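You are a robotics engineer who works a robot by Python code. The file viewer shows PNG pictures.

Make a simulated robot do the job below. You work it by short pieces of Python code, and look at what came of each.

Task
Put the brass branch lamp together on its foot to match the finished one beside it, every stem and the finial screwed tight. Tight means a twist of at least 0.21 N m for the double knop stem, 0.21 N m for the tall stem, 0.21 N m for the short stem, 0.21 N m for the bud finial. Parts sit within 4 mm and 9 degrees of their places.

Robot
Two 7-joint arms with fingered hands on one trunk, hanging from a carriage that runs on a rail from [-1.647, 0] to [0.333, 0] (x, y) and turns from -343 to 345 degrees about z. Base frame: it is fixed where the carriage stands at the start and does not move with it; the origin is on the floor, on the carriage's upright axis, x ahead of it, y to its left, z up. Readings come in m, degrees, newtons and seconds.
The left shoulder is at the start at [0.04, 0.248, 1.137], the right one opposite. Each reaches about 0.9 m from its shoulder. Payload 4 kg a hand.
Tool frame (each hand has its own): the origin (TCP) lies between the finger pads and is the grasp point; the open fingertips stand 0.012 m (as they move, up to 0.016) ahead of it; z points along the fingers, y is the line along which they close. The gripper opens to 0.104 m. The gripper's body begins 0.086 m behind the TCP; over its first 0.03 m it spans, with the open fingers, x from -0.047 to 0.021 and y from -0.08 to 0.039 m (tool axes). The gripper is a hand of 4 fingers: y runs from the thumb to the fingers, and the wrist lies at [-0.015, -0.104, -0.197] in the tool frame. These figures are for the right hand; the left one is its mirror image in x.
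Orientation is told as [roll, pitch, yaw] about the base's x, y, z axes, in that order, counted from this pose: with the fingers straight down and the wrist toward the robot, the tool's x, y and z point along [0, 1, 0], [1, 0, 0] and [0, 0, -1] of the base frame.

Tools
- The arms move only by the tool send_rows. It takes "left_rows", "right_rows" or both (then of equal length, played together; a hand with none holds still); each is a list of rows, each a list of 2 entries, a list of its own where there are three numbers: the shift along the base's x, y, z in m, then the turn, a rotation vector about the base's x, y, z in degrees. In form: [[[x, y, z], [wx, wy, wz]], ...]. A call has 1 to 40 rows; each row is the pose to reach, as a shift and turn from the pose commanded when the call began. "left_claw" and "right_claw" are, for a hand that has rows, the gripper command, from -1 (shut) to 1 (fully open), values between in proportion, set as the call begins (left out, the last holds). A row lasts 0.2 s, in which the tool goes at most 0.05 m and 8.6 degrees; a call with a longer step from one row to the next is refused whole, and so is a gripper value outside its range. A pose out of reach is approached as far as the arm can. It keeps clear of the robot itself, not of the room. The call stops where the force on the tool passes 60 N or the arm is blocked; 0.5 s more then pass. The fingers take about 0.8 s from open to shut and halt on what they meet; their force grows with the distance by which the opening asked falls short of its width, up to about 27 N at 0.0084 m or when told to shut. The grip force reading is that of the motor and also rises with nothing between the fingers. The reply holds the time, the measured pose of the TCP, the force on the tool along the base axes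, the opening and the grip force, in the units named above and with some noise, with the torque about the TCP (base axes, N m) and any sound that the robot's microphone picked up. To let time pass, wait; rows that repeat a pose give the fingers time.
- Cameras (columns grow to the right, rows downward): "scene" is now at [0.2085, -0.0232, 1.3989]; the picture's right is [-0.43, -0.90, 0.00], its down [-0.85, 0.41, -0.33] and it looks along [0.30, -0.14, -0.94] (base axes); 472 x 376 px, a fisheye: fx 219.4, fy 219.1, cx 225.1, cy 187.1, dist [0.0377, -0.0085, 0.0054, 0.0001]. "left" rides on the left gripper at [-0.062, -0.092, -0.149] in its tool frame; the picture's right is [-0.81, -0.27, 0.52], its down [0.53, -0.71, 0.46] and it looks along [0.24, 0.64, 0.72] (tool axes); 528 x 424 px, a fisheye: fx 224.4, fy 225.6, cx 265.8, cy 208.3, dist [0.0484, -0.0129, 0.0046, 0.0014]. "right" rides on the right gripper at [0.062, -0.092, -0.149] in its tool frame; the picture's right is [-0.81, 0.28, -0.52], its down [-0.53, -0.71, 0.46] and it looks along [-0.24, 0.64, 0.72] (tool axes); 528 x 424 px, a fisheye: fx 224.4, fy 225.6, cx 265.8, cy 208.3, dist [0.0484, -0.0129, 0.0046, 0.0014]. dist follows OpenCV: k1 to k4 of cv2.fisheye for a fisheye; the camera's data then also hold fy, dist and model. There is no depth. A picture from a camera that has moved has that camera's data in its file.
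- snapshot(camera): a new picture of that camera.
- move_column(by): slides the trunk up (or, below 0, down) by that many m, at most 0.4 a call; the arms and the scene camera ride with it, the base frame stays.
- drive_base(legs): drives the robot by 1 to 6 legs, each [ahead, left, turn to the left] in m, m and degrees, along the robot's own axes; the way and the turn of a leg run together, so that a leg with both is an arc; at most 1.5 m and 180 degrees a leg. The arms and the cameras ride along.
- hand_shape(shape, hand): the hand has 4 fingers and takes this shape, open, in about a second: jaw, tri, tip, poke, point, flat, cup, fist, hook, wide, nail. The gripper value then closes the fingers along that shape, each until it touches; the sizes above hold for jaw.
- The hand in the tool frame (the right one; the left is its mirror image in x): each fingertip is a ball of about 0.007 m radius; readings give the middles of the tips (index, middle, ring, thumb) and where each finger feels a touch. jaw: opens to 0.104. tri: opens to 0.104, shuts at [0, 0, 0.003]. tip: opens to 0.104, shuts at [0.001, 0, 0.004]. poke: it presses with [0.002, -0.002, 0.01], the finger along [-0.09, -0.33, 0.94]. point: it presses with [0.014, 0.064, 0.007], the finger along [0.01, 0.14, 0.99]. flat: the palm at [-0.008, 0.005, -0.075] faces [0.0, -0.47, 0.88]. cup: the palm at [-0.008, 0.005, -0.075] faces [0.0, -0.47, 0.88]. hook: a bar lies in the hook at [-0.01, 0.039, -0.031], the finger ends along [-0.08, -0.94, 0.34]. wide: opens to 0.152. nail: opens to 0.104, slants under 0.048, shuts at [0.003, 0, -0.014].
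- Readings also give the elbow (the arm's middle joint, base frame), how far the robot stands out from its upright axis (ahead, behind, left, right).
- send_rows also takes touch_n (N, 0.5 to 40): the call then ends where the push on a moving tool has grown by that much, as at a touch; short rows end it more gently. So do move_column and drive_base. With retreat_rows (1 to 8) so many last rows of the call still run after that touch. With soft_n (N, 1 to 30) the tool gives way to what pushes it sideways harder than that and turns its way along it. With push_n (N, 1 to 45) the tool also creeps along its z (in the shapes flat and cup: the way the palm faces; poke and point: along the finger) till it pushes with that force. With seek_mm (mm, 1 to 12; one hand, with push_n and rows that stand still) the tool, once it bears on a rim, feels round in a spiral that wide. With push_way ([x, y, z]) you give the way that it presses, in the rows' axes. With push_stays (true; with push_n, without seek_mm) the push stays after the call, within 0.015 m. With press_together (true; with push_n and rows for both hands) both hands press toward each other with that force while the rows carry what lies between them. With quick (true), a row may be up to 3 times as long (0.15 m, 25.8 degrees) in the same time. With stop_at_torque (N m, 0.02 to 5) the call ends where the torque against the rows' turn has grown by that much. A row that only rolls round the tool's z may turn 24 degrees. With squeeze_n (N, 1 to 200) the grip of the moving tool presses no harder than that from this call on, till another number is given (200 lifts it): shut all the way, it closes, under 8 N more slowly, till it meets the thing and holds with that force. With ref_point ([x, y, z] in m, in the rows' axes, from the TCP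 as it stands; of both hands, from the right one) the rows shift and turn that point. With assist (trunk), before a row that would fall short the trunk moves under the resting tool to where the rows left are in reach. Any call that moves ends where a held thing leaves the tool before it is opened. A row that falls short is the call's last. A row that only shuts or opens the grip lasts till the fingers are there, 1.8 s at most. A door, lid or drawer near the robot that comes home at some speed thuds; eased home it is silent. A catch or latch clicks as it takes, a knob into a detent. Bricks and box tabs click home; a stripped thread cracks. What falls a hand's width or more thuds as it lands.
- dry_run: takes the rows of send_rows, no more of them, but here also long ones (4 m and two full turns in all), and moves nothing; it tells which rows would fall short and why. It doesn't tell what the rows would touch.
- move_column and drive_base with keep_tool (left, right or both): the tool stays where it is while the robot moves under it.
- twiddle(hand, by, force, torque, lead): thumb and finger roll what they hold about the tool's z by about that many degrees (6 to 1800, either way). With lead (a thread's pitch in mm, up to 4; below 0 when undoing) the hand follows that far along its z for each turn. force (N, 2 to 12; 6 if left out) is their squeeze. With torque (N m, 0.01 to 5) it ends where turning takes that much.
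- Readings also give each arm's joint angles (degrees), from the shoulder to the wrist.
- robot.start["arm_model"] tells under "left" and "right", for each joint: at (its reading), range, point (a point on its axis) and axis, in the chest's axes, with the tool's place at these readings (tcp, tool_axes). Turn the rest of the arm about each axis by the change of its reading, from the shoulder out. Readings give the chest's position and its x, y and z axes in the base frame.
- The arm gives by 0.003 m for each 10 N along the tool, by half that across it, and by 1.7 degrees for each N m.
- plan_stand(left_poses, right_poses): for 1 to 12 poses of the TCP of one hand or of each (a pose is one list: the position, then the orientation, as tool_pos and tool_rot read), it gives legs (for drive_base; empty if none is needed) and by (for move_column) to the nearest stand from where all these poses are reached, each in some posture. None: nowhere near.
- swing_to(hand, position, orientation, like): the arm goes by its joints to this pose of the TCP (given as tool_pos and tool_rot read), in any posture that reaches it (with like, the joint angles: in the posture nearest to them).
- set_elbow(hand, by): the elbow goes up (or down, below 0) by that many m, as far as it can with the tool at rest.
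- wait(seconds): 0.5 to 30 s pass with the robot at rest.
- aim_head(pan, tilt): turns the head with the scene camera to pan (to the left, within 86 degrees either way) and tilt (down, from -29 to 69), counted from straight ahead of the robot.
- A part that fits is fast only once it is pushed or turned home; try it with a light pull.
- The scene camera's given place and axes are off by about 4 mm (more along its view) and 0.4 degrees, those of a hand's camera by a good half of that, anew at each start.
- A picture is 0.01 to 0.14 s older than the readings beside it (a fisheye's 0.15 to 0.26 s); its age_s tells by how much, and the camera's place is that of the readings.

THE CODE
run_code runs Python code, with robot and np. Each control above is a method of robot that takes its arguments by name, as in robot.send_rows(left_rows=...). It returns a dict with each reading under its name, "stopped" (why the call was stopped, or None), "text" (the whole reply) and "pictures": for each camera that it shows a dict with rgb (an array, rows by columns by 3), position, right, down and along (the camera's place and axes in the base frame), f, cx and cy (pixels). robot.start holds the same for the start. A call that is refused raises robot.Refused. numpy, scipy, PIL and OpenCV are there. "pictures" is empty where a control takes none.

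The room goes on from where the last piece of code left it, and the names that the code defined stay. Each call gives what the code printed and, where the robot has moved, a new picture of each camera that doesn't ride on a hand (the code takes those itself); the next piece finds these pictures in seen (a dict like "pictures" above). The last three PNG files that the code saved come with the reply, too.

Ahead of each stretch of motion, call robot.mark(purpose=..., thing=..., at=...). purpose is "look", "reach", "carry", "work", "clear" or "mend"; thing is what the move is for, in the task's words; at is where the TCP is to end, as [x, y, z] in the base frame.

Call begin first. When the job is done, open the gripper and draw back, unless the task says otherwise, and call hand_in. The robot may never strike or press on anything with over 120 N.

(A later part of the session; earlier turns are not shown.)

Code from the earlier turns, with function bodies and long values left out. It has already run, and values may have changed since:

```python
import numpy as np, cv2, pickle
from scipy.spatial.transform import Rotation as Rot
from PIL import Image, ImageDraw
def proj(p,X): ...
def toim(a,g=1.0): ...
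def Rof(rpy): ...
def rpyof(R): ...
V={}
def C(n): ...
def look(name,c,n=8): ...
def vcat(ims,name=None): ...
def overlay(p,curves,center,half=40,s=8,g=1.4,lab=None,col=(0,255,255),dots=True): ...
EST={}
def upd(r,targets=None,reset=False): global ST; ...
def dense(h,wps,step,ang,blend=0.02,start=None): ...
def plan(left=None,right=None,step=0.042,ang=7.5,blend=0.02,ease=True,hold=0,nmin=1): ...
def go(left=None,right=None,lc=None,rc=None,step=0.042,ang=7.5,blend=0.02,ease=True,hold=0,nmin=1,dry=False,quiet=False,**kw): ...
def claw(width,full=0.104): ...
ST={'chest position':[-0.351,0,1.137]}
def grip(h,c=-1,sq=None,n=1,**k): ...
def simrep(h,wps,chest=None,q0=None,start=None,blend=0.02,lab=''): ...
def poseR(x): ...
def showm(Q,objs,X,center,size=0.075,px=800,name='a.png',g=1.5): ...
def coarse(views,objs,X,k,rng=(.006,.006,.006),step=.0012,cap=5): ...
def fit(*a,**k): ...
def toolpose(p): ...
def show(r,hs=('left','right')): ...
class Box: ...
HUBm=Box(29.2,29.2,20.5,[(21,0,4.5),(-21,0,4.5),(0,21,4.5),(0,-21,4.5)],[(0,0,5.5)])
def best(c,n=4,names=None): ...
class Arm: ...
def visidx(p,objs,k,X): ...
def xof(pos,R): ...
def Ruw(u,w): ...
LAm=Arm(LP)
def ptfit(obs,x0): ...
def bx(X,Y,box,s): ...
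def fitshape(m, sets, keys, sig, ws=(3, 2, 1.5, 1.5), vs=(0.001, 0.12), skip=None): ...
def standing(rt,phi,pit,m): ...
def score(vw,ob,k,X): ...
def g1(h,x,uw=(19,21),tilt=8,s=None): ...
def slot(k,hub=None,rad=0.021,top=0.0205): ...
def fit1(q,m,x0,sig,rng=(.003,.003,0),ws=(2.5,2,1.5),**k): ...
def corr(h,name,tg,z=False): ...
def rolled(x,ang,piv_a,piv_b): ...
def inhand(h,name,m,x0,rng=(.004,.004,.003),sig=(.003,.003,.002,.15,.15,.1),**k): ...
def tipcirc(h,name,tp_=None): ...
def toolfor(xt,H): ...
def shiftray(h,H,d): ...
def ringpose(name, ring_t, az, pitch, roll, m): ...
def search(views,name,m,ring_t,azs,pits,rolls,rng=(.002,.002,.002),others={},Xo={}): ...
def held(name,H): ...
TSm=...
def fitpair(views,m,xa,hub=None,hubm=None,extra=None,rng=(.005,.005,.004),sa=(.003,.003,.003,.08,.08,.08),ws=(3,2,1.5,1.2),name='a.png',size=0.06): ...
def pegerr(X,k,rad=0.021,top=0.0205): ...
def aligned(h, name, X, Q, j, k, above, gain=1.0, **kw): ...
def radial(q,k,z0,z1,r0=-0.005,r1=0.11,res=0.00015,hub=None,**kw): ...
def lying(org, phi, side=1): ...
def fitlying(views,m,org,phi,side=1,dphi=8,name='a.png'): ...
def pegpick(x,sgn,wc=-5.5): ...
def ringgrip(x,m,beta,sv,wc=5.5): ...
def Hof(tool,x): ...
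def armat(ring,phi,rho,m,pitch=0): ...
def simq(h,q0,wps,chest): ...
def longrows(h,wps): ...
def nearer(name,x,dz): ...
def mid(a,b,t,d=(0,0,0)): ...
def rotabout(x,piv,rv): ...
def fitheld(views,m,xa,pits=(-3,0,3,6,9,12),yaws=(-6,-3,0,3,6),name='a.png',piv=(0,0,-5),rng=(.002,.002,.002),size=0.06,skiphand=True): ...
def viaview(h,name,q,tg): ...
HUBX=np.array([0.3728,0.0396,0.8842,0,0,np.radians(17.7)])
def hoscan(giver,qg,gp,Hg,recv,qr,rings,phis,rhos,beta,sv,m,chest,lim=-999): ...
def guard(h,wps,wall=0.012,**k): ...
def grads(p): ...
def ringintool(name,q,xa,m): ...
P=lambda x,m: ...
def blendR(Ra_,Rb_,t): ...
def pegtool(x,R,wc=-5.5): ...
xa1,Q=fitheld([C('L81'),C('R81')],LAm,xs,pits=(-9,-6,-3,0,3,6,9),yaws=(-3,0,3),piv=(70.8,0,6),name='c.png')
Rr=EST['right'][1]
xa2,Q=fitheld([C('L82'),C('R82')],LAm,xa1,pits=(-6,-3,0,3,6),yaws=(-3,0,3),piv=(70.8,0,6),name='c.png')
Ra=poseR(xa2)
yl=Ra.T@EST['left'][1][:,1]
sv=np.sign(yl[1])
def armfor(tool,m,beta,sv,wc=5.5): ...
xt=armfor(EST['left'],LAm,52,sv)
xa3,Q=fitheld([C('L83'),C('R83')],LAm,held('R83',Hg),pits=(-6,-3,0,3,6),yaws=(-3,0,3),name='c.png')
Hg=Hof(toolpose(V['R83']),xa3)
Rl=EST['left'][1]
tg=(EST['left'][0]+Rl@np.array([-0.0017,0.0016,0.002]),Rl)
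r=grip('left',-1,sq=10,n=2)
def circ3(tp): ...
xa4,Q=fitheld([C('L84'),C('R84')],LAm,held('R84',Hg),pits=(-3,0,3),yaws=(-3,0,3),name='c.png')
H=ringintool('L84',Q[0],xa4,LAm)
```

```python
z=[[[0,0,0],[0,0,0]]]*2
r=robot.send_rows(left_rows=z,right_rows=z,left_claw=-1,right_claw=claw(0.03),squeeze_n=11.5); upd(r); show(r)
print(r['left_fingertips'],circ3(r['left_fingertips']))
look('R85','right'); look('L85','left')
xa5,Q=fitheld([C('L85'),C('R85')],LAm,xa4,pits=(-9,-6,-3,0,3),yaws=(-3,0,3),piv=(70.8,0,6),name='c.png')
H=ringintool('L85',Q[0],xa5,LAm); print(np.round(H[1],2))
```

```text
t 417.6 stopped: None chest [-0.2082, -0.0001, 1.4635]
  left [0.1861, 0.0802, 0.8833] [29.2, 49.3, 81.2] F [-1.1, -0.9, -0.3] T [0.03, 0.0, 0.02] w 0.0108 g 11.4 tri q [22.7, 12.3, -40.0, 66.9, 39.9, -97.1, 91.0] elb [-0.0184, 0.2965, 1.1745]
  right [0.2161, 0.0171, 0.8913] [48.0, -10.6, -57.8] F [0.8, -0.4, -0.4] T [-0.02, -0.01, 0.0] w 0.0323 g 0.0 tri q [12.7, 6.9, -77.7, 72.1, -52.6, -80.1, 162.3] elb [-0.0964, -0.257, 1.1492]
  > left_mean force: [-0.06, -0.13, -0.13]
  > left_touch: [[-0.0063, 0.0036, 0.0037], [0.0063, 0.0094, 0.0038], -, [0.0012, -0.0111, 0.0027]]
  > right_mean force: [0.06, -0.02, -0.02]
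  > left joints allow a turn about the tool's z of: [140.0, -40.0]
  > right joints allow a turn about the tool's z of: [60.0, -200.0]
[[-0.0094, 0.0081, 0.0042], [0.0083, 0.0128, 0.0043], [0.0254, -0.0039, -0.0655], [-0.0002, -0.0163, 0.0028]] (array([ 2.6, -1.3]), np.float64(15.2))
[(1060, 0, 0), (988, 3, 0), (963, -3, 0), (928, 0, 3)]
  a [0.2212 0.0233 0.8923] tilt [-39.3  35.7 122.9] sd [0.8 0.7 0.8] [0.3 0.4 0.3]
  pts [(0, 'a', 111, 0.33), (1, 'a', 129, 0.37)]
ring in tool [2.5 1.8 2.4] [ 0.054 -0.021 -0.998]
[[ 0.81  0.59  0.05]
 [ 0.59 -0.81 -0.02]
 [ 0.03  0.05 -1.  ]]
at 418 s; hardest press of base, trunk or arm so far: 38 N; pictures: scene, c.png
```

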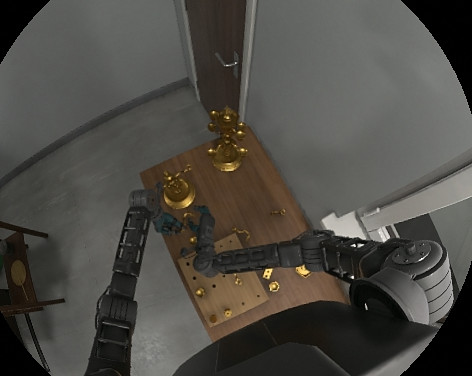

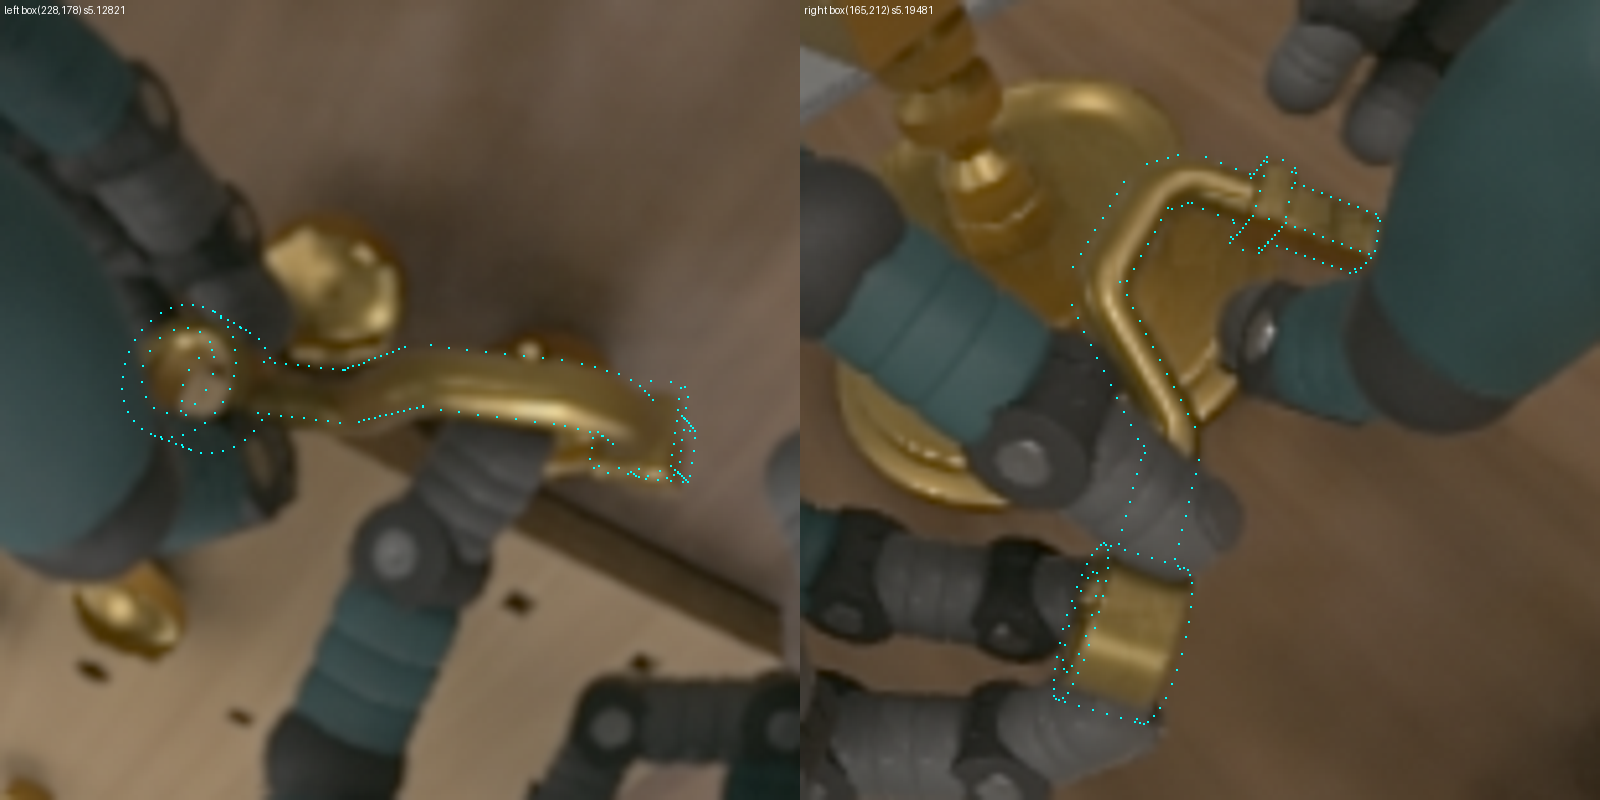

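```python
HL=H
def handsph(h,pose,w=0.03):
    s=1 if h=='right' else -1; a=w/2+0.007; o=[]
    def chain(pts,rs,n=3):
        for (p,q),(r0,r1) in zip(zip(pts[:-1],pts[1:]),zip(rs[:-1],rs[1:])):
            for t in np.linspace(0,1,n): o.append([*(np.array(p)*(1-t)+np.array(q)*t),r0*(1-t)+r1*t])
    for x in(0.008,-0.008): chain([(x,a,0.004),(x*1.2,a+0.014,-0.016),(x*1.3,a*0.6+0.03,-0.04),(x*1.3,0.025,-0.085)],[0.007,0.009,0.01,0.012])
    chain([(0,-a,0.003),(0,-a-0.012,-0.02),(0,-a*0.5-0.03,-0.05),(-0.005,-0.045,-0.1)],[0.007,0.011,0.014,0.02])
    chain([(-0.025,-0.007,-0.058),(-0.027,0.02,-0.05),(-0.03,0.025,-0.085)],[0.008,0.01,0.012])
    for x in(-0.03,0.0): chain([(x,0.015,-0.1),(x,-0.05,-0.125),(x*0.5-0.008,-0.104,-0.197)],[0.022,0.028,0.04],4)
    o.append([0.062,-0.092,-0.149,0.02]); o.append([0.06,-0.104,-0.165,0.025])
    o=np.array(o); o[:,0]*=s; R=pose[1] if np.ndim(pose[1])==2 else Rof(pose[1])
    return np.c_[o[:,:3]@R.T+pose[0],o[:,3]]
def armsph(x,m=None):
    m=m or LAm; R=poseR(x); P=[[0,0,-0.014,.0055],[0,0,-0.006,.0055],[0,0,.001,.008]]
    for a,b in zip(m.pl[:-1],m.pl[1:]):
        for t in np.linspace(0,1,4): P.append([*(a+t*(b-a)),.004])
    P.append([m.par['uc']/1e3,0,.0065,.012]); P=np.array(P); return np.c_[P[:,:3]@R.T+x[:3],P[:,3]]
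def revsph(m,x):
    z=np.arange(m.pr[0,0],m.pr[-1,0],0.003); r=np.interp(z,m.pr[:,0]+np.arange(len(m.pr))*1e-9,m.pr[:,1]); return np.c_[z*0+x[0],z*0+x[1],z+x[2],r]
def droop(k): return rotabout(slot(k),(0,0,0),[0,4,0])
LAMP={'ts':revsph(TSm,HUBX[:3]+[0,0,0.0205]),'a1':armsph(droop(1)),'a3':armsph(droop(3)),
      'hub':np.array([[*(HUBX[:3]+poseR(HUBX)@[a,b,0.01]),0.012] for a in(-.02,0,.02) for b in(-.02,0,.02)]),
      'low':np.array([[0.372,0.04,z,0.02] for z in np.arange(0.81,0.885,0.01)]+[[0.372+r*np.cos(t),0.04+r*np.sin(t),z,0.015] for r,z in((0.05,0.80),(0.03,0.80),(0.065,0.77)) for t in np.arange(0,6.28,0.3)])}
FIN=np.array([[0.4385+r*np.cos(t),-0.2402+r*np.sin(t),z,rr] for r,z,rr,ts in((0.093,0.93,0.028,np.radians([20,110,200,290])),(0.05,0.92,0.015,np.radians([20,110,200,290])),(0.071,1.04,0.028,np.radians([20,200])),(0.035,1.03,0.015,np.radians([20,200])),(0.03,1.07,0.018,np.arange(0,6.28,.5)),(0.06,0.775,0.02,np.arange(0,6.28,.4)),(0.045,0.81,0.02,np.arange(0,6.28,.4))) for t in ts]+[[0.4385,-0.2402,z,0.018] for z in np.arange(0.8,1.14,0.015)])
def sd(A,B): return (np.linalg.norm(A[:,None,:3]-B[None,:,:3],axis=-1)-A[:,None,3]-B[None,:,3]).min()
def lampall(skip=()): return np.vstack([v for k,v in LAMP.items() if k not in skip])
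def campose(h,pose):
    R=pose[1] if np.ndim(pose[1])==2 else Rof(pose[1]); s=1 if h=='right' else -1
    return pose[0]+R@np.array([s*0.062,-0.092,-0.149]),R@np.array([-s*0.24,0.64,0.72])
def rayclear(c,t,S,end=0.006):
    d=t-c; L=np.linalg.norm(d); d/=L; s=np.clip((S[:,:3]-c)@d,0.03,L-end); return (np.linalg.norm(S[:,:3]-c-s[:,None]*d,axis=1)-S[:,3]).min()
def pathclr(h,wps,w=0.03,carry=None,other=None,skip=(),blend=0.02,start=None):
    PP,RR,c=dense(h,wps,0.042,7.5,blend,start) if start is not None else dense(h,wps,0.042,7.5,blend); L=lampall(skip); o=[]
    for i in list(range(0,len(PP),3))+[len(PP)-1]:
        ps=(PP[i],RR[i].as_matrix()); S=handsph(h,ps,w); row=[sd(S,L),sd(S,FIN),(S[:,2]-S[:,3]).min()]
        if carry is not None:
            A=carry(ps); row+=[sd(A,L),(A[:,2]-A[:,3]).min()]
        if other is not None: row.append(sd(S,other))
        o.append(row)
    o=np.array(o); print(h,'hand-lamp/fin/zmin[/load-lamp/zmin][/other]',np.round(o.min(0),3),'at',np.round(o.argmin(0)/len(o),2))
def carryarm(H,m=None): return lambda ps: armsph(xof(ps[0]+ps[1]@H[0],ps[1]@H[1]),m)
def up(x,dz):
    x=np.array(x,float); x[2]+=dz; return x
pre=toolfor(up(slot(0),0.018+0.012),HL); print(pre[0],rpyof(pre[1]))
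def around(az,r,z,H,m=LAm):
    ring=np.array([0.373+r*np.cos(np.radians(az)),0.04+r*np.sin(np.radians(az)),z]); return toolfor(armat(ring,az,0,m),H)
w1=mid(EST['left'],around(118,0.12,0.985,HL),0.45,d=(-0.015,0.0,0.02))
wl=[w1,around(118,0.12,0.985,HL),around(85,0.115,0.985,HL),around(50,0.112,0.975,HL),around(25,0.10,0.955,HL),pre]
for w in wl: print(np.round(w[0],3),np.round(rpyof(w[1])))
simrep('left',wl); pathclr('left',wl,0.014,carryarm(HL))
SL=np.vstack([handsph('left',pre,0.014),carryarm(HL)(pre)[5:]])
hole=slot(0)[:3]+[0,0,0.005]; chest=np.array(ST['chest position']); res=[]
rng_=np.random.default_rng(0)
for i in range(6000):
    ps=(np.array([rng_.uniform(0.2,0.5),rng_.uniform(-0.16,0.0),rng_.uniform(0.83,1.02)]),Rof([rng_.uniform(-10,50),rng_.uniform(-50,15),rng_.uniform(-40,30)]))
    c,a=campose('right',ps); d=hole-c; D=np.linalg.norm(d); an=np.degrees(np.arccos(d@a/D)); el=np.degrees(np.arcsin(-d[2]/D)); az=np.degrees(np.arctan2(d[1],d[0]))
    if an>48 or D>0.21 or el>42 or el<12: continue
    S=handsph('right',ps); cl=min(sd(S,lampall()),sd(S,FIN),sd(S,SL))
    if cl<0.02: continue
    rc=min(rayclear(c,hole,lampall(('hub',))),rayclear(c,hole,S)-0.012,rayclear(c,hole,SL))
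    if rc<0.003: continue
    res.append((D,an,el,az,cl,rc,ps))
res.sort(key=lambda t:t[0]); print(len(res))
for t in res[:14]: print(np.round(t[:6],3),np.round(t[6][0],3),np.round(rpyof(t[6][1])))
```

```text
[0.4573 0.0664 0.9435] [  3.0773   1.2241 -36.3183]
[0.231 0.109 0.95 ] [14. 28. 69.]
[0.318 0.143 0.987] [ 3.  1. 64.]
[0.383 0.151 0.987] [ 3.  1. 31.]
[0.443 0.123 0.977] [ 3.  1. -4.]
[0.461 0.081 0.957] [  3.   1. -29.]
[0.457 0.066 0.944] [  3.   1. -36.]
 left clr wall/table/lamp [0.45  0.189 0.209] end elbow [0.093 0.29  1.274] q [ 52.  13. -72.  47.  55. -35.  -2.] margin j6 9
left hand-lamp/fin/zmin[/load-lamp/zmin][/other] [0.038 0.169 0.859 0.004 0.869] at [0. 1. 0. 1. 0.]
0
at 418 s; hardest press of base, trunk or arm so far: 38 N; pictures: none, as the robot has not moved
```

```python
def viewsearch(h,target,obst,occl,box,rots,n=20000,dmax=0.22,elr=(10,48),amax=50,clmin=0.015,seed=0,azr=None,top_=14,test=True,w=0.03):
    g=np.random.default_rng(seed); res=[]; box=np.array(box); rots=np.array(rots); cnt=np.zeros(4,int)
    for i in range(n):
        ps=(g.uniform(box[:,0],box[:,1]),Rof(g.uniform(rots[:,0],rots[:,1])))
        c,a=campose(h,ps); d=target-c; D=np.linalg.norm(d); an=np.degrees(np.arccos(d@a/D)); el=np.degrees(np.arcsin(-d[2]/D)); az=np.degrees(np.arctan2(d[1],d[0]))
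        if an>amax or D>dmax or not elr[0]<el<elr[1] or (azr and not azr[0]<az<azr[1]): continue
        cnt[0]+=1
        S=handsph(h,ps,w); cl=sd(S,obst)
        if cl<clmin or (S[:,2]-S[:,3]).min()<0.80: continue
        cnt[1]+=1
        rc=min(rayclear(c,target,occl),rayclear(c,target,S[:-2])-0.008)
        if rc<0.002: continue
        cnt[2]+=1; res.append((D,an,el,az,cl,rc,ps))
    res.sort(key=lambda t:t[0]); print(cnt); chest=np.array(ST['chest position'])
    for i,t in enumerate(res[:top_]):
        s=''
        if test:
            q,m_,a_,e=simq(h,ST[h+'_joint angles'],[t[6]],chest); s='m%d j6 %d'%(m_,a_)+str(np.round(q))+str(np.round(e[-1],2))
        print(i,np.round(t[:6],3),np.round(t[6][0],3),np.round(rpyof(t[6][1])),s)
    return res
res=viewsearch('right',hole,np.vstack([lampall(),FIN,SL]),np.vstack([lampall(('hub',)),SL]),[[0.2,0.52],[-0.16,0.0],[0.82,1.02]],[[-20,50],[-50,15],[-50,40]],n=40000,top_=25)
```

```text
[4332 1069  118    0]
0 [  0.11   45.21   39.268 -26.167   0.017   0.003] [ 0.384 -0.082  0.927] [ -2. -40. -46.] m2 j6 80[ 39. -20. -70.  15. -41. -83. 124.][ 0.02 -0.09  1.25]
1 [  0.111  48.598  43.156 -39.048   0.018   0.006] [ 0.405 -0.071  0.959] [  0. -50. -47.] m-12 j6 78[ 44. -33. -69. -11. -48. -80. 135.][ 0.02 -0.13  1.23]
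2 [  0.117  49.43   46.219 -18.114   0.027   0.003] [ 0.339 -0.09   0.905] [-15. -20. -45.] m9 j6 80[ 36.  -9. -65.  40. -23. -91. 102.][ 0.03 -0.17  1.21]
3 [  0.121  45.985  38.569 -21.076   0.029   0.002] [ 0.353 -0.085  0.915] [-12. -30. -42.] m9 j6 80[ 35. -10. -69.  36. -32. -90. 108.][ 0.02 -0.16  1.21]
4 [ 0.125 43.888 40.277 84.243  0.02   0.007] [ 0.458 -0.047  0.82 ] [ 6. 11. 39.] m-7026 j6 0[-6784. -1814. -1302.  1175.  1775.  -906.   930.][ 0.05 -0.08  1.65]
5 [ 0.13  49.072 41.568 57.458  0.02   0.003] [ 0.512 -0.007  0.931] [ 13. -39.  19.] m-52 j6 29[  48.  -12. -123.   -4.  -99.  -31.  217.][ 0.02 -0.1   1.25]
6 [  0.132  36.818  41.869 -24.964   0.029   0.003] [ 0.313 -0.044  0.867] [ -8.  -5. -47.] m9 j6 79[ 34.  -8. -62.  43. -13. -84. 103.][ 0.02 -0.18  1.21]
7 [  0.138  36.943  32.221 -22.754   0.02    0.002] [ 0.35  -0.064  0.904] [ -5. -29. -41.] m9 j6 80[ 33.  -9. -70.  40. -34. -87. 112.][ 0.01 -0.17  1.2 ]
8 [  0.139  45.393  41.448 -21.846   0.019   0.003] [ 0.271 -0.039  0.865] [-19.  12. -43.] m9 j6 79[ 35.  -6. -61.  46.   3. -89.  87.][ 0.03 -0.19  1.21]
9 [ 0.14  43.311 46.823 78.636  0.034  0.007] [ 0.495 -0.037  0.871] [-2. -4. 38.] m-4624 j6 0[-1326.  1199. -2155.  -569.  3381. -3574. -4307.][-0.48 -0.34  1.41]
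10 [  0.14   45.118  43.3   -19.259   0.02    0.002] [ 0.426 -0.047  0.963] [ 17. -47. -40.] m9 j6 77[ 36.  -5. -77.  40. -52. -77. 131.][ 0.03 -0.19  1.21]
11 [ 0.143 44.33  47.162 94.944  0.027  0.009] [ 0.476 -0.048  0.845] [ 8. 10. 36.] m-5430 j6 1[ 5519.  -899. -5577.  1186.   862.   -54.  3062.][-0.33 -0.51  1.37]
12 [  0.146  45.866  46.128 -32.839   0.037   0.005] [ 0.37  -0.066  0.962] [ -9. -38. -41.] m9 j6 80[ 36. -11. -70.  40. -38. -94. 108.][ 0.03 -0.16  1.22]
13 [ 0.148 43.478 46.914 72.39   0.024  0.006] [ 0.466 -0.068  0.865] [-2.  4. 30.] m-864 j6 6[ 391.  -52. -967.  147. -215.  119. 1037.][-0.47 -0.31  1.35]
14 [ 0.151 45.891 32.99  59.132  0.019  0.002] [ 0.501 -0.027  0.935] [  3. -40.  29.] m-28 j6 30[  51.   -2. -116.   13. -100.  -32.  201.][ 0.08 -0.21  1.25]
15 [  0.152  35.537  35.278 -28.954   0.021   0.004] [ 0.395 -0.038  0.959] [-12. -42. -22.] m9 j6 80[ 36.  -7. -77.  43. -43. -84. 106.][ 0.03 -0.18  1.21]
16 [  0.152  35.58   30.197 -46.634   0.025   0.004] [ 0.362 -0.032  0.958] [ -4. -48. -48.] m-891 j6 58[ 721. 1038. -563.  379.  525.   59.  404.][-0.2  -0.08  1.19]
17 [  0.153  41.13   44.995 -47.192   0.015   0.007] [ 0.387 -0.041  0.971] [ -7. -41. -42.] m2 j6 80[ 40. -21. -70.  21. -40. -89. 114.][ 0.03 -0.11  1.25]
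18 [ 0.154 43.84  36.775 59.851  0.029  0.003] [ 0.499 -0.036  0.927] [ -9. -29.  38.] m4 j6 15[  55.    6. -105.   32.  -90.  -16.  168.][ 0.09 -0.26  1.27]
19 [  0.156  31.737  44.939 -23.212   0.018   0.003] [ 0.32  -0.046  0.896] [-18.   1. -29.] m9 j6 79[ 37.  -3. -67.  52.  -5. -86.  82.][ 0.04 -0.2   1.21]
20 [  0.157  37.18   39.215 -29.962   0.037   0.004] [ 0.299 -0.046  0.903] [-20.  -8. -40.] m9 j6 80[ 35.  -9. -65.  46. -15. -95.  92.][ 0.02 -0.17  1.21]
21 [ 0.157 40.33  40.579 71.818  0.018  0.005] [ 0.472 -0.056  0.867] [ 2. -4. 35.] m-90 j6 0[  46.  -11. -223.  -13.   61.   26.  139.][ 0.11 -0.19  1.3 ]
22 [  0.157  24.355  10.582 -43.018   0.019   0.003] [ 0.342 -0.022  0.914] [-10. -47. -42.] m-3598 j6 41[ -874.   546.   115. -3540.   500.  1185.  -443.][-0.11 -0.4   1.18]
23 [  0.157  36.626  41.95  -19.867   0.025   0.002] [ 0.343 -0.064  0.923] [-17. -17. -28.] m9 j6 80[ 35.  -1. -70.  55. -21. -89.  90.][ 0.03 -0.21  1.2 ]
24 [  0.159  41.725  31.11  -24.759   0.049   0.003] [ 0.348 -0.06   0.951] [ -6. -43. -39.] m9 j6 80[ 32.  -9. -74.  42. -45. -95. 113.][ 0.01 -0.17  1.2 ]
at 418 s; hardest press of base, trunk or arm so far: 38 N; pictures: none, as the robot has not moved
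```

```python
def rowposes(h,rows): return [(EST[h][0]+np.array(d),Rot.from_rotvec(w,degrees=True).as_matrix()@EST[h][1]) for d,w in rows[h+'_rows']]
def pairclr(wl,wr,ww=(0.03,0.03),cl=None,cr=None,**k):
    rows,tg=plan(wl,wr,**k); A=rowposes('left',rows); B=rowposes('right',rows); o=[]
    for a,b in zip(A,B):
        SA=handsph('left',a,ww[0]); SB=handsph('right',b,ww[1])
        if cl: SA=np.vstack([SA,cl(a)])
        if cr: SB=np.vstack([SB,cr(b)])
        o.append(sd(SA,SB))
    print(len(A),'rows; hand-hand',np.round(np.array(o)*1e3).astype(int))
vr=(np.array([0.345,-0.055,0.915]),Rof([-5,-31,-41]))
c,a=campose('right',vr); print(c,rayclear(c,hole,lampall(('hub',))),rayclear(c,hole,handsph('right',vr)[:-2]))
b1=(EST['right'][0]-EST['right'][1][:,2]*0.035,EST['right'][1])
r=None
wr=[mid(b1,vr,0.15,d=(-0.01,-0.03,0.0)),mid(b1,vr,0.55,d=(-0.03,-0.05,0.0)),vr]
guard('right',[b1]+wr); pathclr('right',[b1]+wr)
E0=dict(EST); EST['right']=b1
pairclr(wl,wr,(0.014,0.03),carryarm(HL),step=0.035)
EST.update(E0)
go(left=wl,dry=True)
```

```text
[0.2789 0.1015 0.9902] 0.0028753254047011838 0.04669091875543374
right clr [0.069 0.102 0.23 ] q [ 33.  -9. -71.  42. -35. -89. 112.] elb [ 0.011 -0.169  1.203] margin j7 10 min|j6| 80
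right hand-lamp/fin/zmin[/load-lamp/zmin][/other] [0.022 0.057 0.878] at [0.99 0.99 0.  ]
22 rows; hand-hand [ 28  38  59  83 109 131 134 137 142 146 151 155 154 150 142 136 130 120 109  97  81  74]
22 rows: every row is in reach
left fingertips at the last pose, as now bent (base frame): [[0.459, 0.055, 0.939], [0.473, 0.066, 0.939], [0.468, 0.085, 1.011], [0.445, 0.076, 0.941]]
at 418 s; hardest press of base, trunk or arm so far: 38 N; pictures: scene
```

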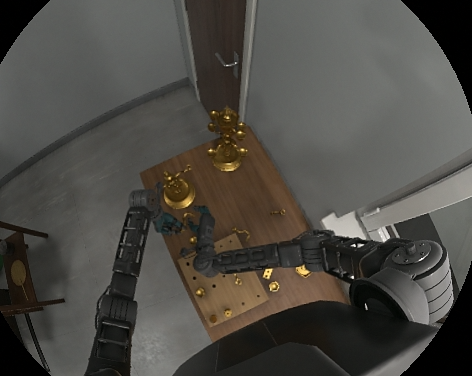

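```python
robot.mark(purpose="carry",thing="long arm to the front hole of the square hub",at=[float(x) for x in pre[0]])
r=go(left=[EST['left']],right=[b1],lc=-1,squeeze_n=10.5,step=0.02,ease=False,quiet=True); print(r['stopped'],r['left_finger_force'],circ3(r['left_fingertips']))
if not r['stopped']:
    r=go(left=wl,right=wr,step=0.035,hold=2); print(circ3(r['left_fingertips']))
    look('R86','right'); look('L86','left')
    X,Q=fitpair([C('L86'),C('R86')],LAm,held('L86',HL),name='c.png'); pegerr(X,0)
```

```text
None 10.5 (array([ 2.6, -1.3]), np.float64(15.2))
t 423.7 stopped: None chest [-0.2078, 0.0003, 1.4633]
  left [0.4579, 0.0669, 0.943] [3.4, 0.8, -36.3] F [0.3, -1.1, -0.9] T [0.02, -0.05, -0.02] w 0.011 g 10.0 tri q [51.9, 13.6, -72.4, 48.0, 54.0, -34.7, -0.8] elb [0.0932, 0.2909, 1.2724]
  right [0.3451, -0.0543, 0.9163] [-4.9, -31.0, -40.8] F [-0.8, -0.1, -0.4] T [-0.01, -0.01, 0.02] w 0.0323 g 0.0 tri q [34.4, -8.8, -75.6, 41.3, -30.9, -89.6, 113.6] elb [0.0153, -0.1702, 1.2091]
  > left_mean force: [-0.47, 0.05, -0.85]
  > left_touch: [[-0.0062, 0.0041, 0.004], [0.0066, 0.0082, 0.0042], -, [0.0013, -0.0113, 0.0025]]
  > right_mean force: [0.09, -0.12, -0.01]
  > left joints allow a turn about the tool's z of: [20.0, -80.0]
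  > right joints allow a turn about the tool's z of: [10.0, -190.0]
(array([ 3.4, -1. ]), np.float64(15.7))
  a [0.3972 0.0486 0.9291] tilt [ 0.1 -0.4 17.8] sd [1.  0.9 0.9] [0.4 0.3 0.2]
  hub [0.3724 0.0398 0.8846] tilt [ 0.1  0.  18. ] sd [0.9 0.9 0.9] [0.2 0.2 0.2]
  ts [0.3728 0.0396 0.9047] tilt [0. 0. 0.] sd [1. 1. 1.] [0. 0. 0.]
  pts [(0, 'a', 115, 0.31), (0, 'hub', 155, 0.23), (1, 'a', 119, 0.27), (1, 'hub', 222, 0.26)]
tip off (u,v,w) mm [5.4 0.7 6. ] rot [-0.  -0.4 -0.1]
at 424 s; hardest press of base, trunk or arm so far: 38 N; pictures: scene, c.png
```

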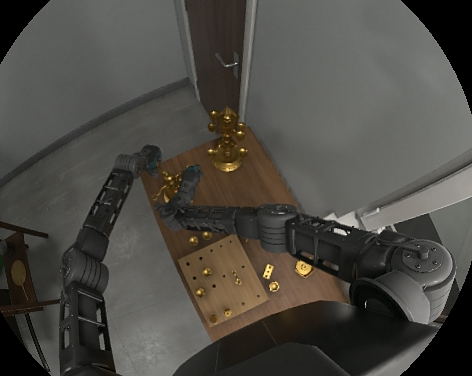

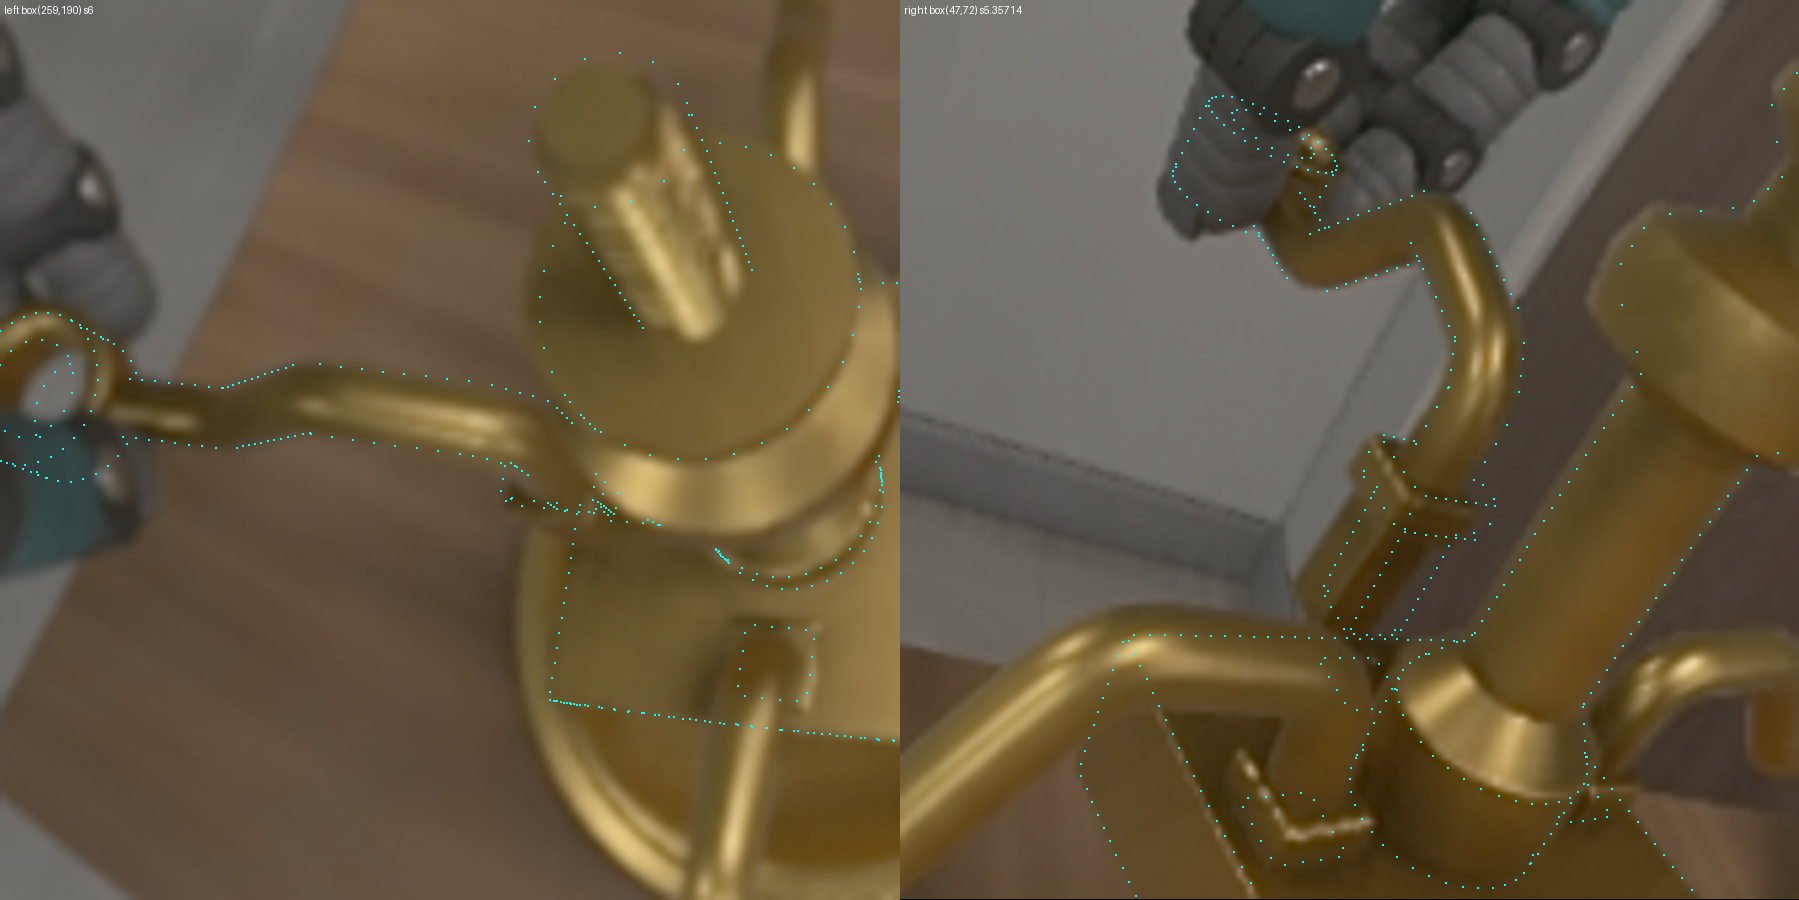

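```python
def refit(Q,X,m,pits=(-9,-6,-3,0),yaws=(-3,0,3),rolls=(-3,0,3),rng=(.003,.003,.003),extra=None,hubm=None,name='c.png',size=0.045):
    ob_={'a':m,'hub':hubm or HUBm}; ob_.update(extra or {'ts':TSm}); o=[]
    for p_ in pits:
        for y_ in yaws:
          for r_ in rolls:
            X1=dict(X); X1['a']=rotabout(X['a'],(m.par['uc']*.6,0,6),[r_,p_,y_]); X1=coarse(Q,ob_,X1,'a',rng=rng,step=.001); o.append((score(Q,ob_,'a',X1),r_,p_,y_,X1))
    o.sort(key=lambda t:-t[0]); print([(round(t[0]),)+t[1:4] for t in o[:5]])
    SG={k:[.001,.001,.001] for k in ob_}; SG['a']=[.002,.002,.002,.05,.05,.05]; SG['hub']=[.001,.001,.001,.004,.004,.02]
    X2,Q2=fit(Q,ob_,o[0][4],SG,ws=(2,1.5,1.2),vs=(.001,.12),use={(j,k) for j in range(len(Q)) for k in('a','hub')})
    xa_=X2['a']; showm(Q2,ob_,X2,xa_[:3]+poseR(xa_)@[0.015,0,-0.005],size=size,px=900,name=name); return X2,Q2
X2,Q2=refit(Q,X,LAm); pegerr(X2,0)
overlay(Q2[1],[],slot(0)[:3]+[0,0,0.012],half=40,s=12,g=1.7).save('b.png')
```

```text
[(1007, 3, -3, 0), (969, 3, -6, 0), (966, 0, -3, 0), (955, 3, -3, -3), (935, 3, 0, -3)]
  a [0.397  0.0499 0.9275] tilt [ 2.9 -2.  16.5] sd [0.6 0.6 0.6] [0.4 0.3 0.2]
  hub [0.3724 0.0399 0.8848] tilt [ 0.2  0.1 18. ] sd [0.6 0.6 0.6] [0.2 0.2 0.1]
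  ts [0.3728 0.0396 0.9047] tilt [0. 0. 0.] sd [1. 1. 1.] [0. 0. 0.]
  pts [(0, 'a', 121, 0.28), (0, 'hub', 155, 0.22), (1, 'a', 134, 0.43), (1, 'hub', 220, 0.22)]
tip off (u,v,w) mm [6.4 2.5 4.3] rot [ 2.1 -2.8 -1.5]
at 424 s; hardest press of base, trunk or arm so far: 38 N; pictures: c.png, b.png
```

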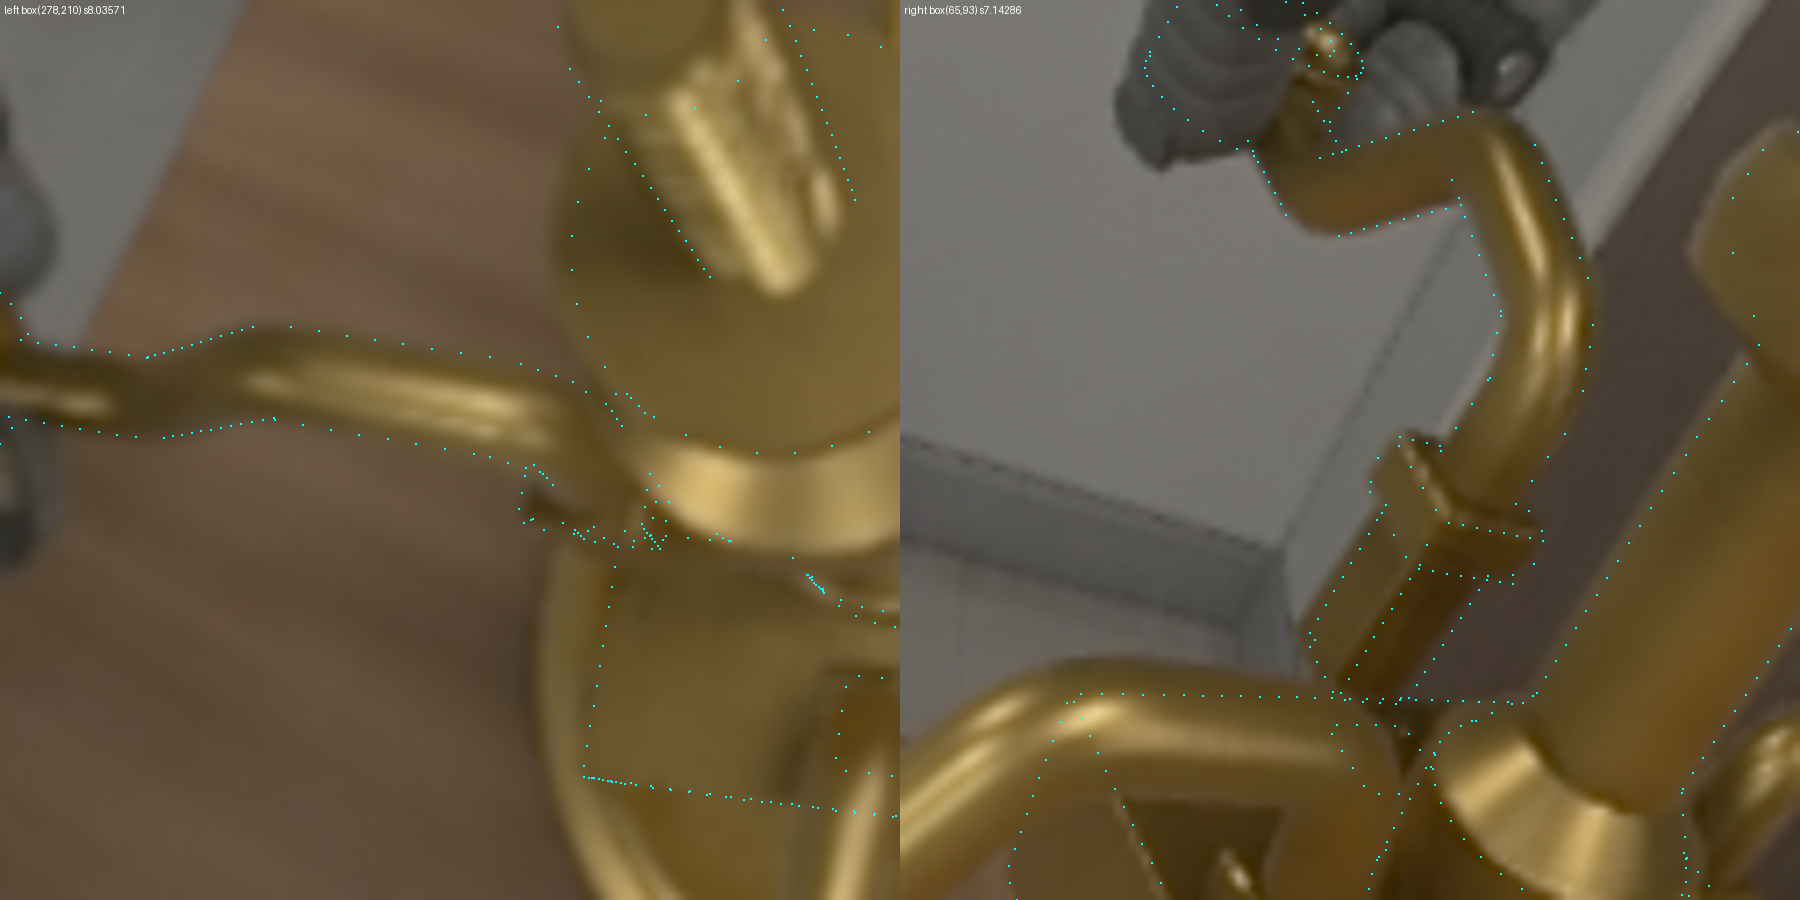

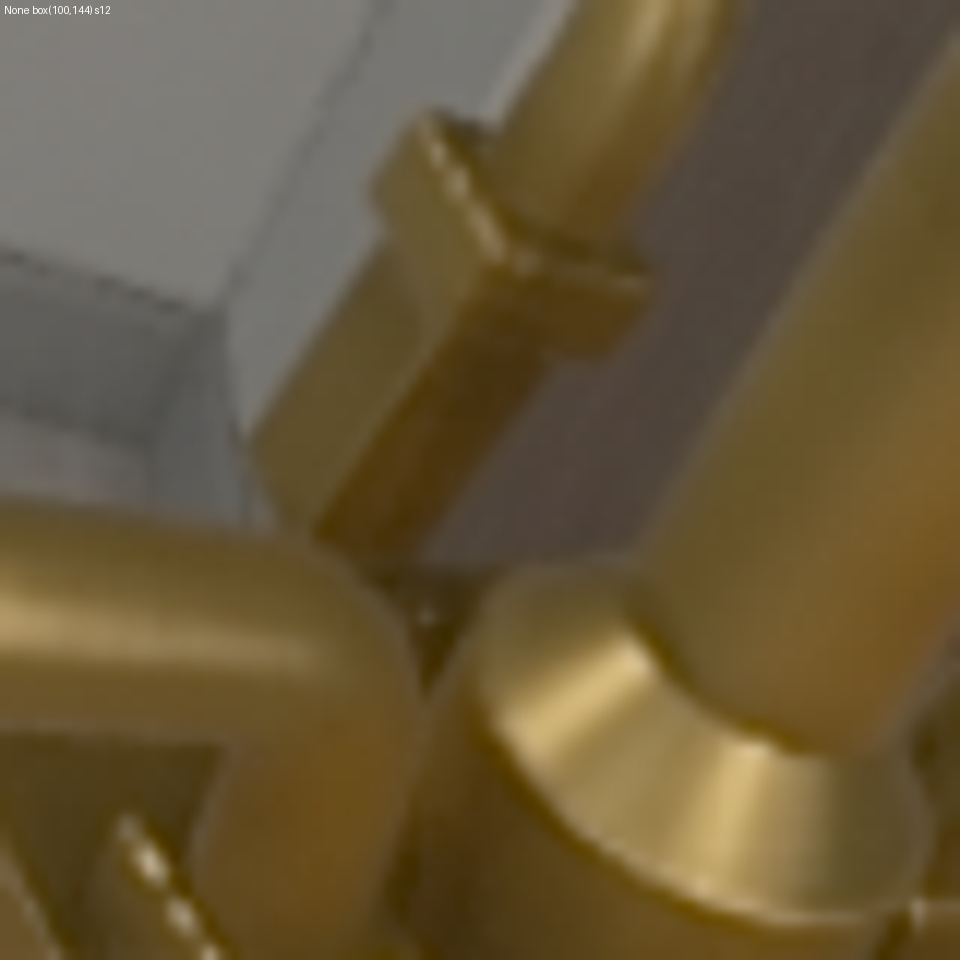

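```python
b=(100,144); qR=Q2[1]; qL=Q2[0]
obs=[(qR,m_,bx(*uv,b,12)) for m_,uv in [((5.6,6,3.8),(425,112)),((-5.6,6,3.8),(510,265)),((-5.6,-6,3.8),(658,280)),((5.6,6,-1.2),(368,195)),((-5.6,-6,-1.2),(605,357)),((3.85,3.85,-17.6),(246,450))]]
xa_=X2['a']
for q_ in(qL,qR):
    for m_ in((70.8,0,12),(43,0,5.8),(24,0,23.5)): obs.append((q_,m_,proj(q_,poseR(xa_)@np.array(m_)/1e3+xa_[:3])))
x3=ptfit(obs,xa_)
X3=dict(X2); X3['a']=x3; pegerr(X3,0)
ob_={'a':LAm,'hub':HUBm,'ts':TSm}
X4,Q4=fit(Q2,ob_,X3,{'a':[.001,.001,.001,.03,.03,.03],'hub':[.0005,.0005,.0005,.004,.004,.02],'ts':[.001]*3},ws=(1.2,1.0),vs=(.0007,.1),use={(j,k) for j in range(2) for k in('a','hub')}); pegerr(X4,0)
showm(Q4,ob_,X4,X4['a'][:3]+poseR(X4['a'])@[0.015,0,-0.005],size=.045,px=900,name='c.png')
Hn=ringintool('L86',Q4[0],X4['a'],LAm); print(np.round(Hn[1],3))
```

```text
[0.3971 0.05   0.9278] [ 4.5 -1.2 16.8] [-1.2 -0.1 -1.2 -0.9  1.   1.2 -0.6 -0.6  1.1  0.9  0.7  0.5 -0.1  0.1 -0.2  0.2 -0.2 -0.7 -0.2 -0.1 -0.2 -0.2  0.5 -0.2]
tip off (u,v,w) mm [6.4 3.2 4.6] rot [ 3.9 -2.5 -1.2]
  a [0.3965 0.0505 0.928 ] tilt [ 4.7 -1.  16.1] sd [0.4 0.4 0.4] [0.4 0.3 0.2]
  hub [0.3725 0.0398 0.8848] tilt [ 0.2  0.2 18. ] sd [0.3 0.3 0.4] [0.2 0.2 0.1]
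  ts [0.3728 0.0396 0.9047] tilt [0. 0. 0.] sd [1. 1. 1.] [0. 0. 0.]
  pts [(0, 'a', 114, 0.33), (0, 'hub', 148, 0.22), (1, 'a', 145, 0.3), (1, 'hub', 212, 0.22)]
tip off (u,v,w) mm [6.  4.  4.8] rot [ 4.2 -2.4 -1.9]
ring in tool [4.1 1.3 6.9] [-0.018  0.018 -1.   ]
[[ 0.792  0.61  -0.018]
 [ 0.611 -0.792  0.018]
 [-0.003 -0.025 -1.   ]]
at 424 s; hardest press of base, trunk or arm so far: 38 N; pictures: c.png
```

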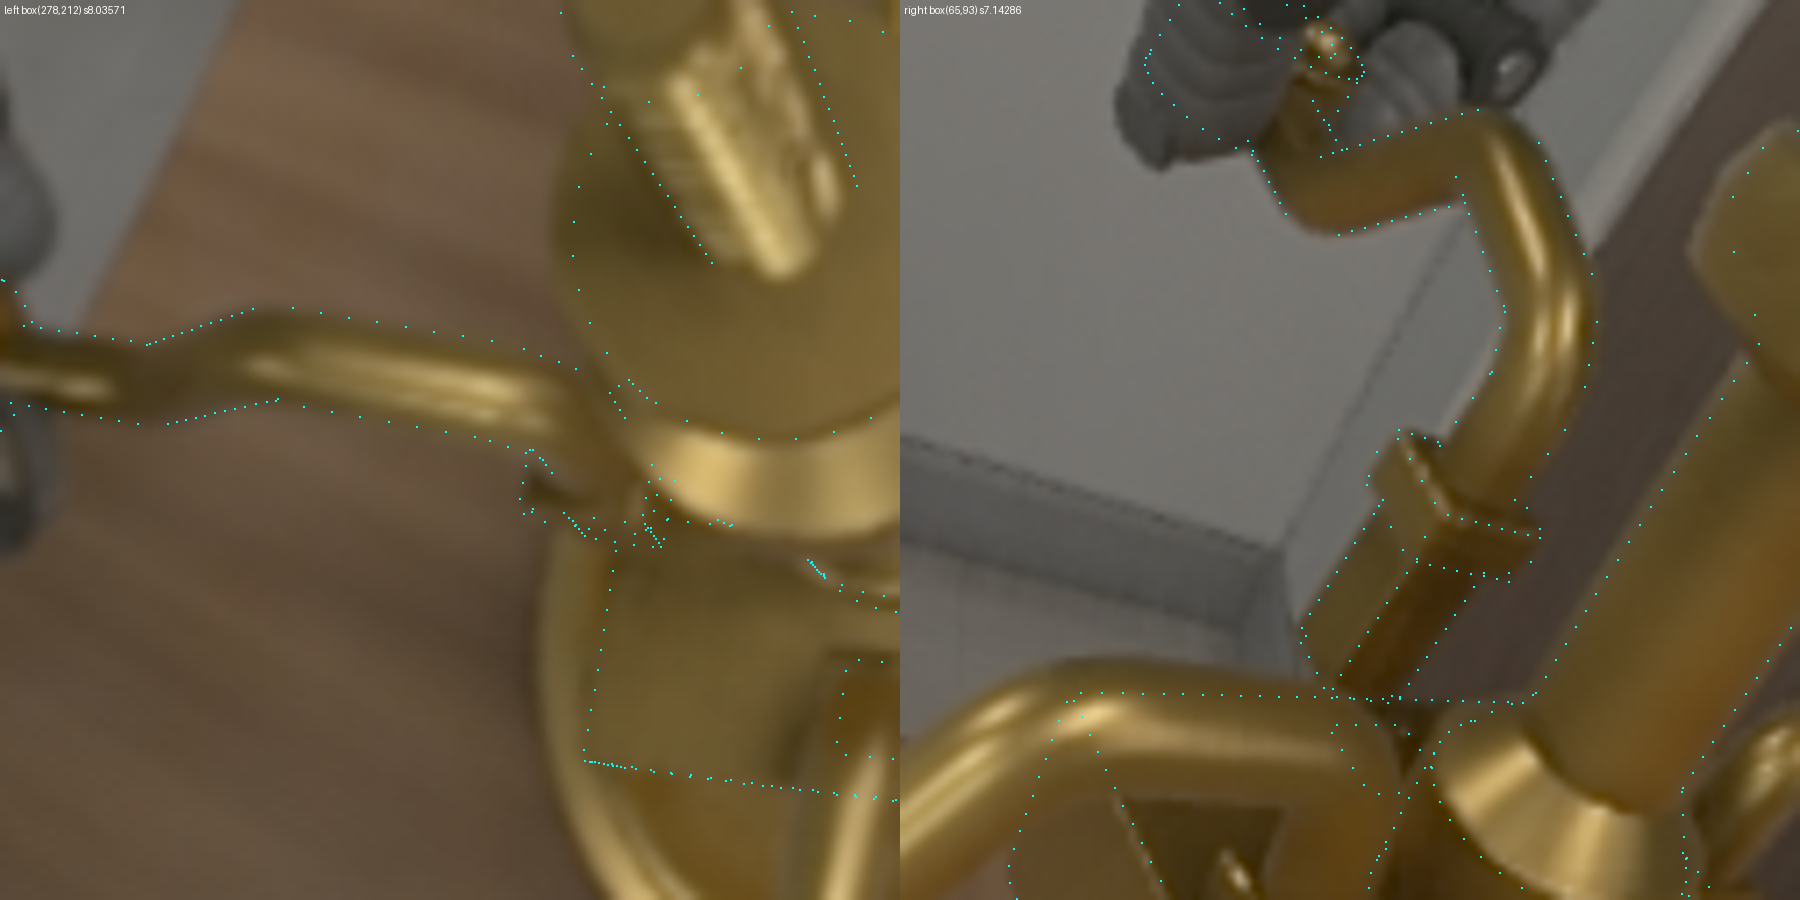

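```python
def crop(n,box,s=6,g=1.5):
    im=toim(C(n)['rgb'],g).crop(box); im=im.resize((im.width*s,im.height*s),Image.BICUBIC); d=ImageDraw.Draw(im)
    for u in range((box[0]//10+1)*10,box[2],10):
        for v in range((box[1]//10+1)*10,box[3],10): d.point([((u-box[0]+.5)*s+i,(v-box[1]+.5)*s+j) for i in(-1,0,1) for j in(-1,0,1)],fill=(0,255,255))
    d.text((4,4),'%s box(%d,%d) s%d'%(n,box[0],box[1],s)); return im
vcat([crop('L85',(235,215,385,285),10),crop('L86',(235,215,385,285),10)],'c.png')
print(Q4[0]['position']-C('L86')['position'],Q4[1]['position']-C('R86')['position'])
```

```text
[0.0024 0.0001 0.0004] [ 0.0023  0.0026 -0.0008]
at 424 s; hardest press of base, trunk or arm so far: 38 N; pictures: c.png
```

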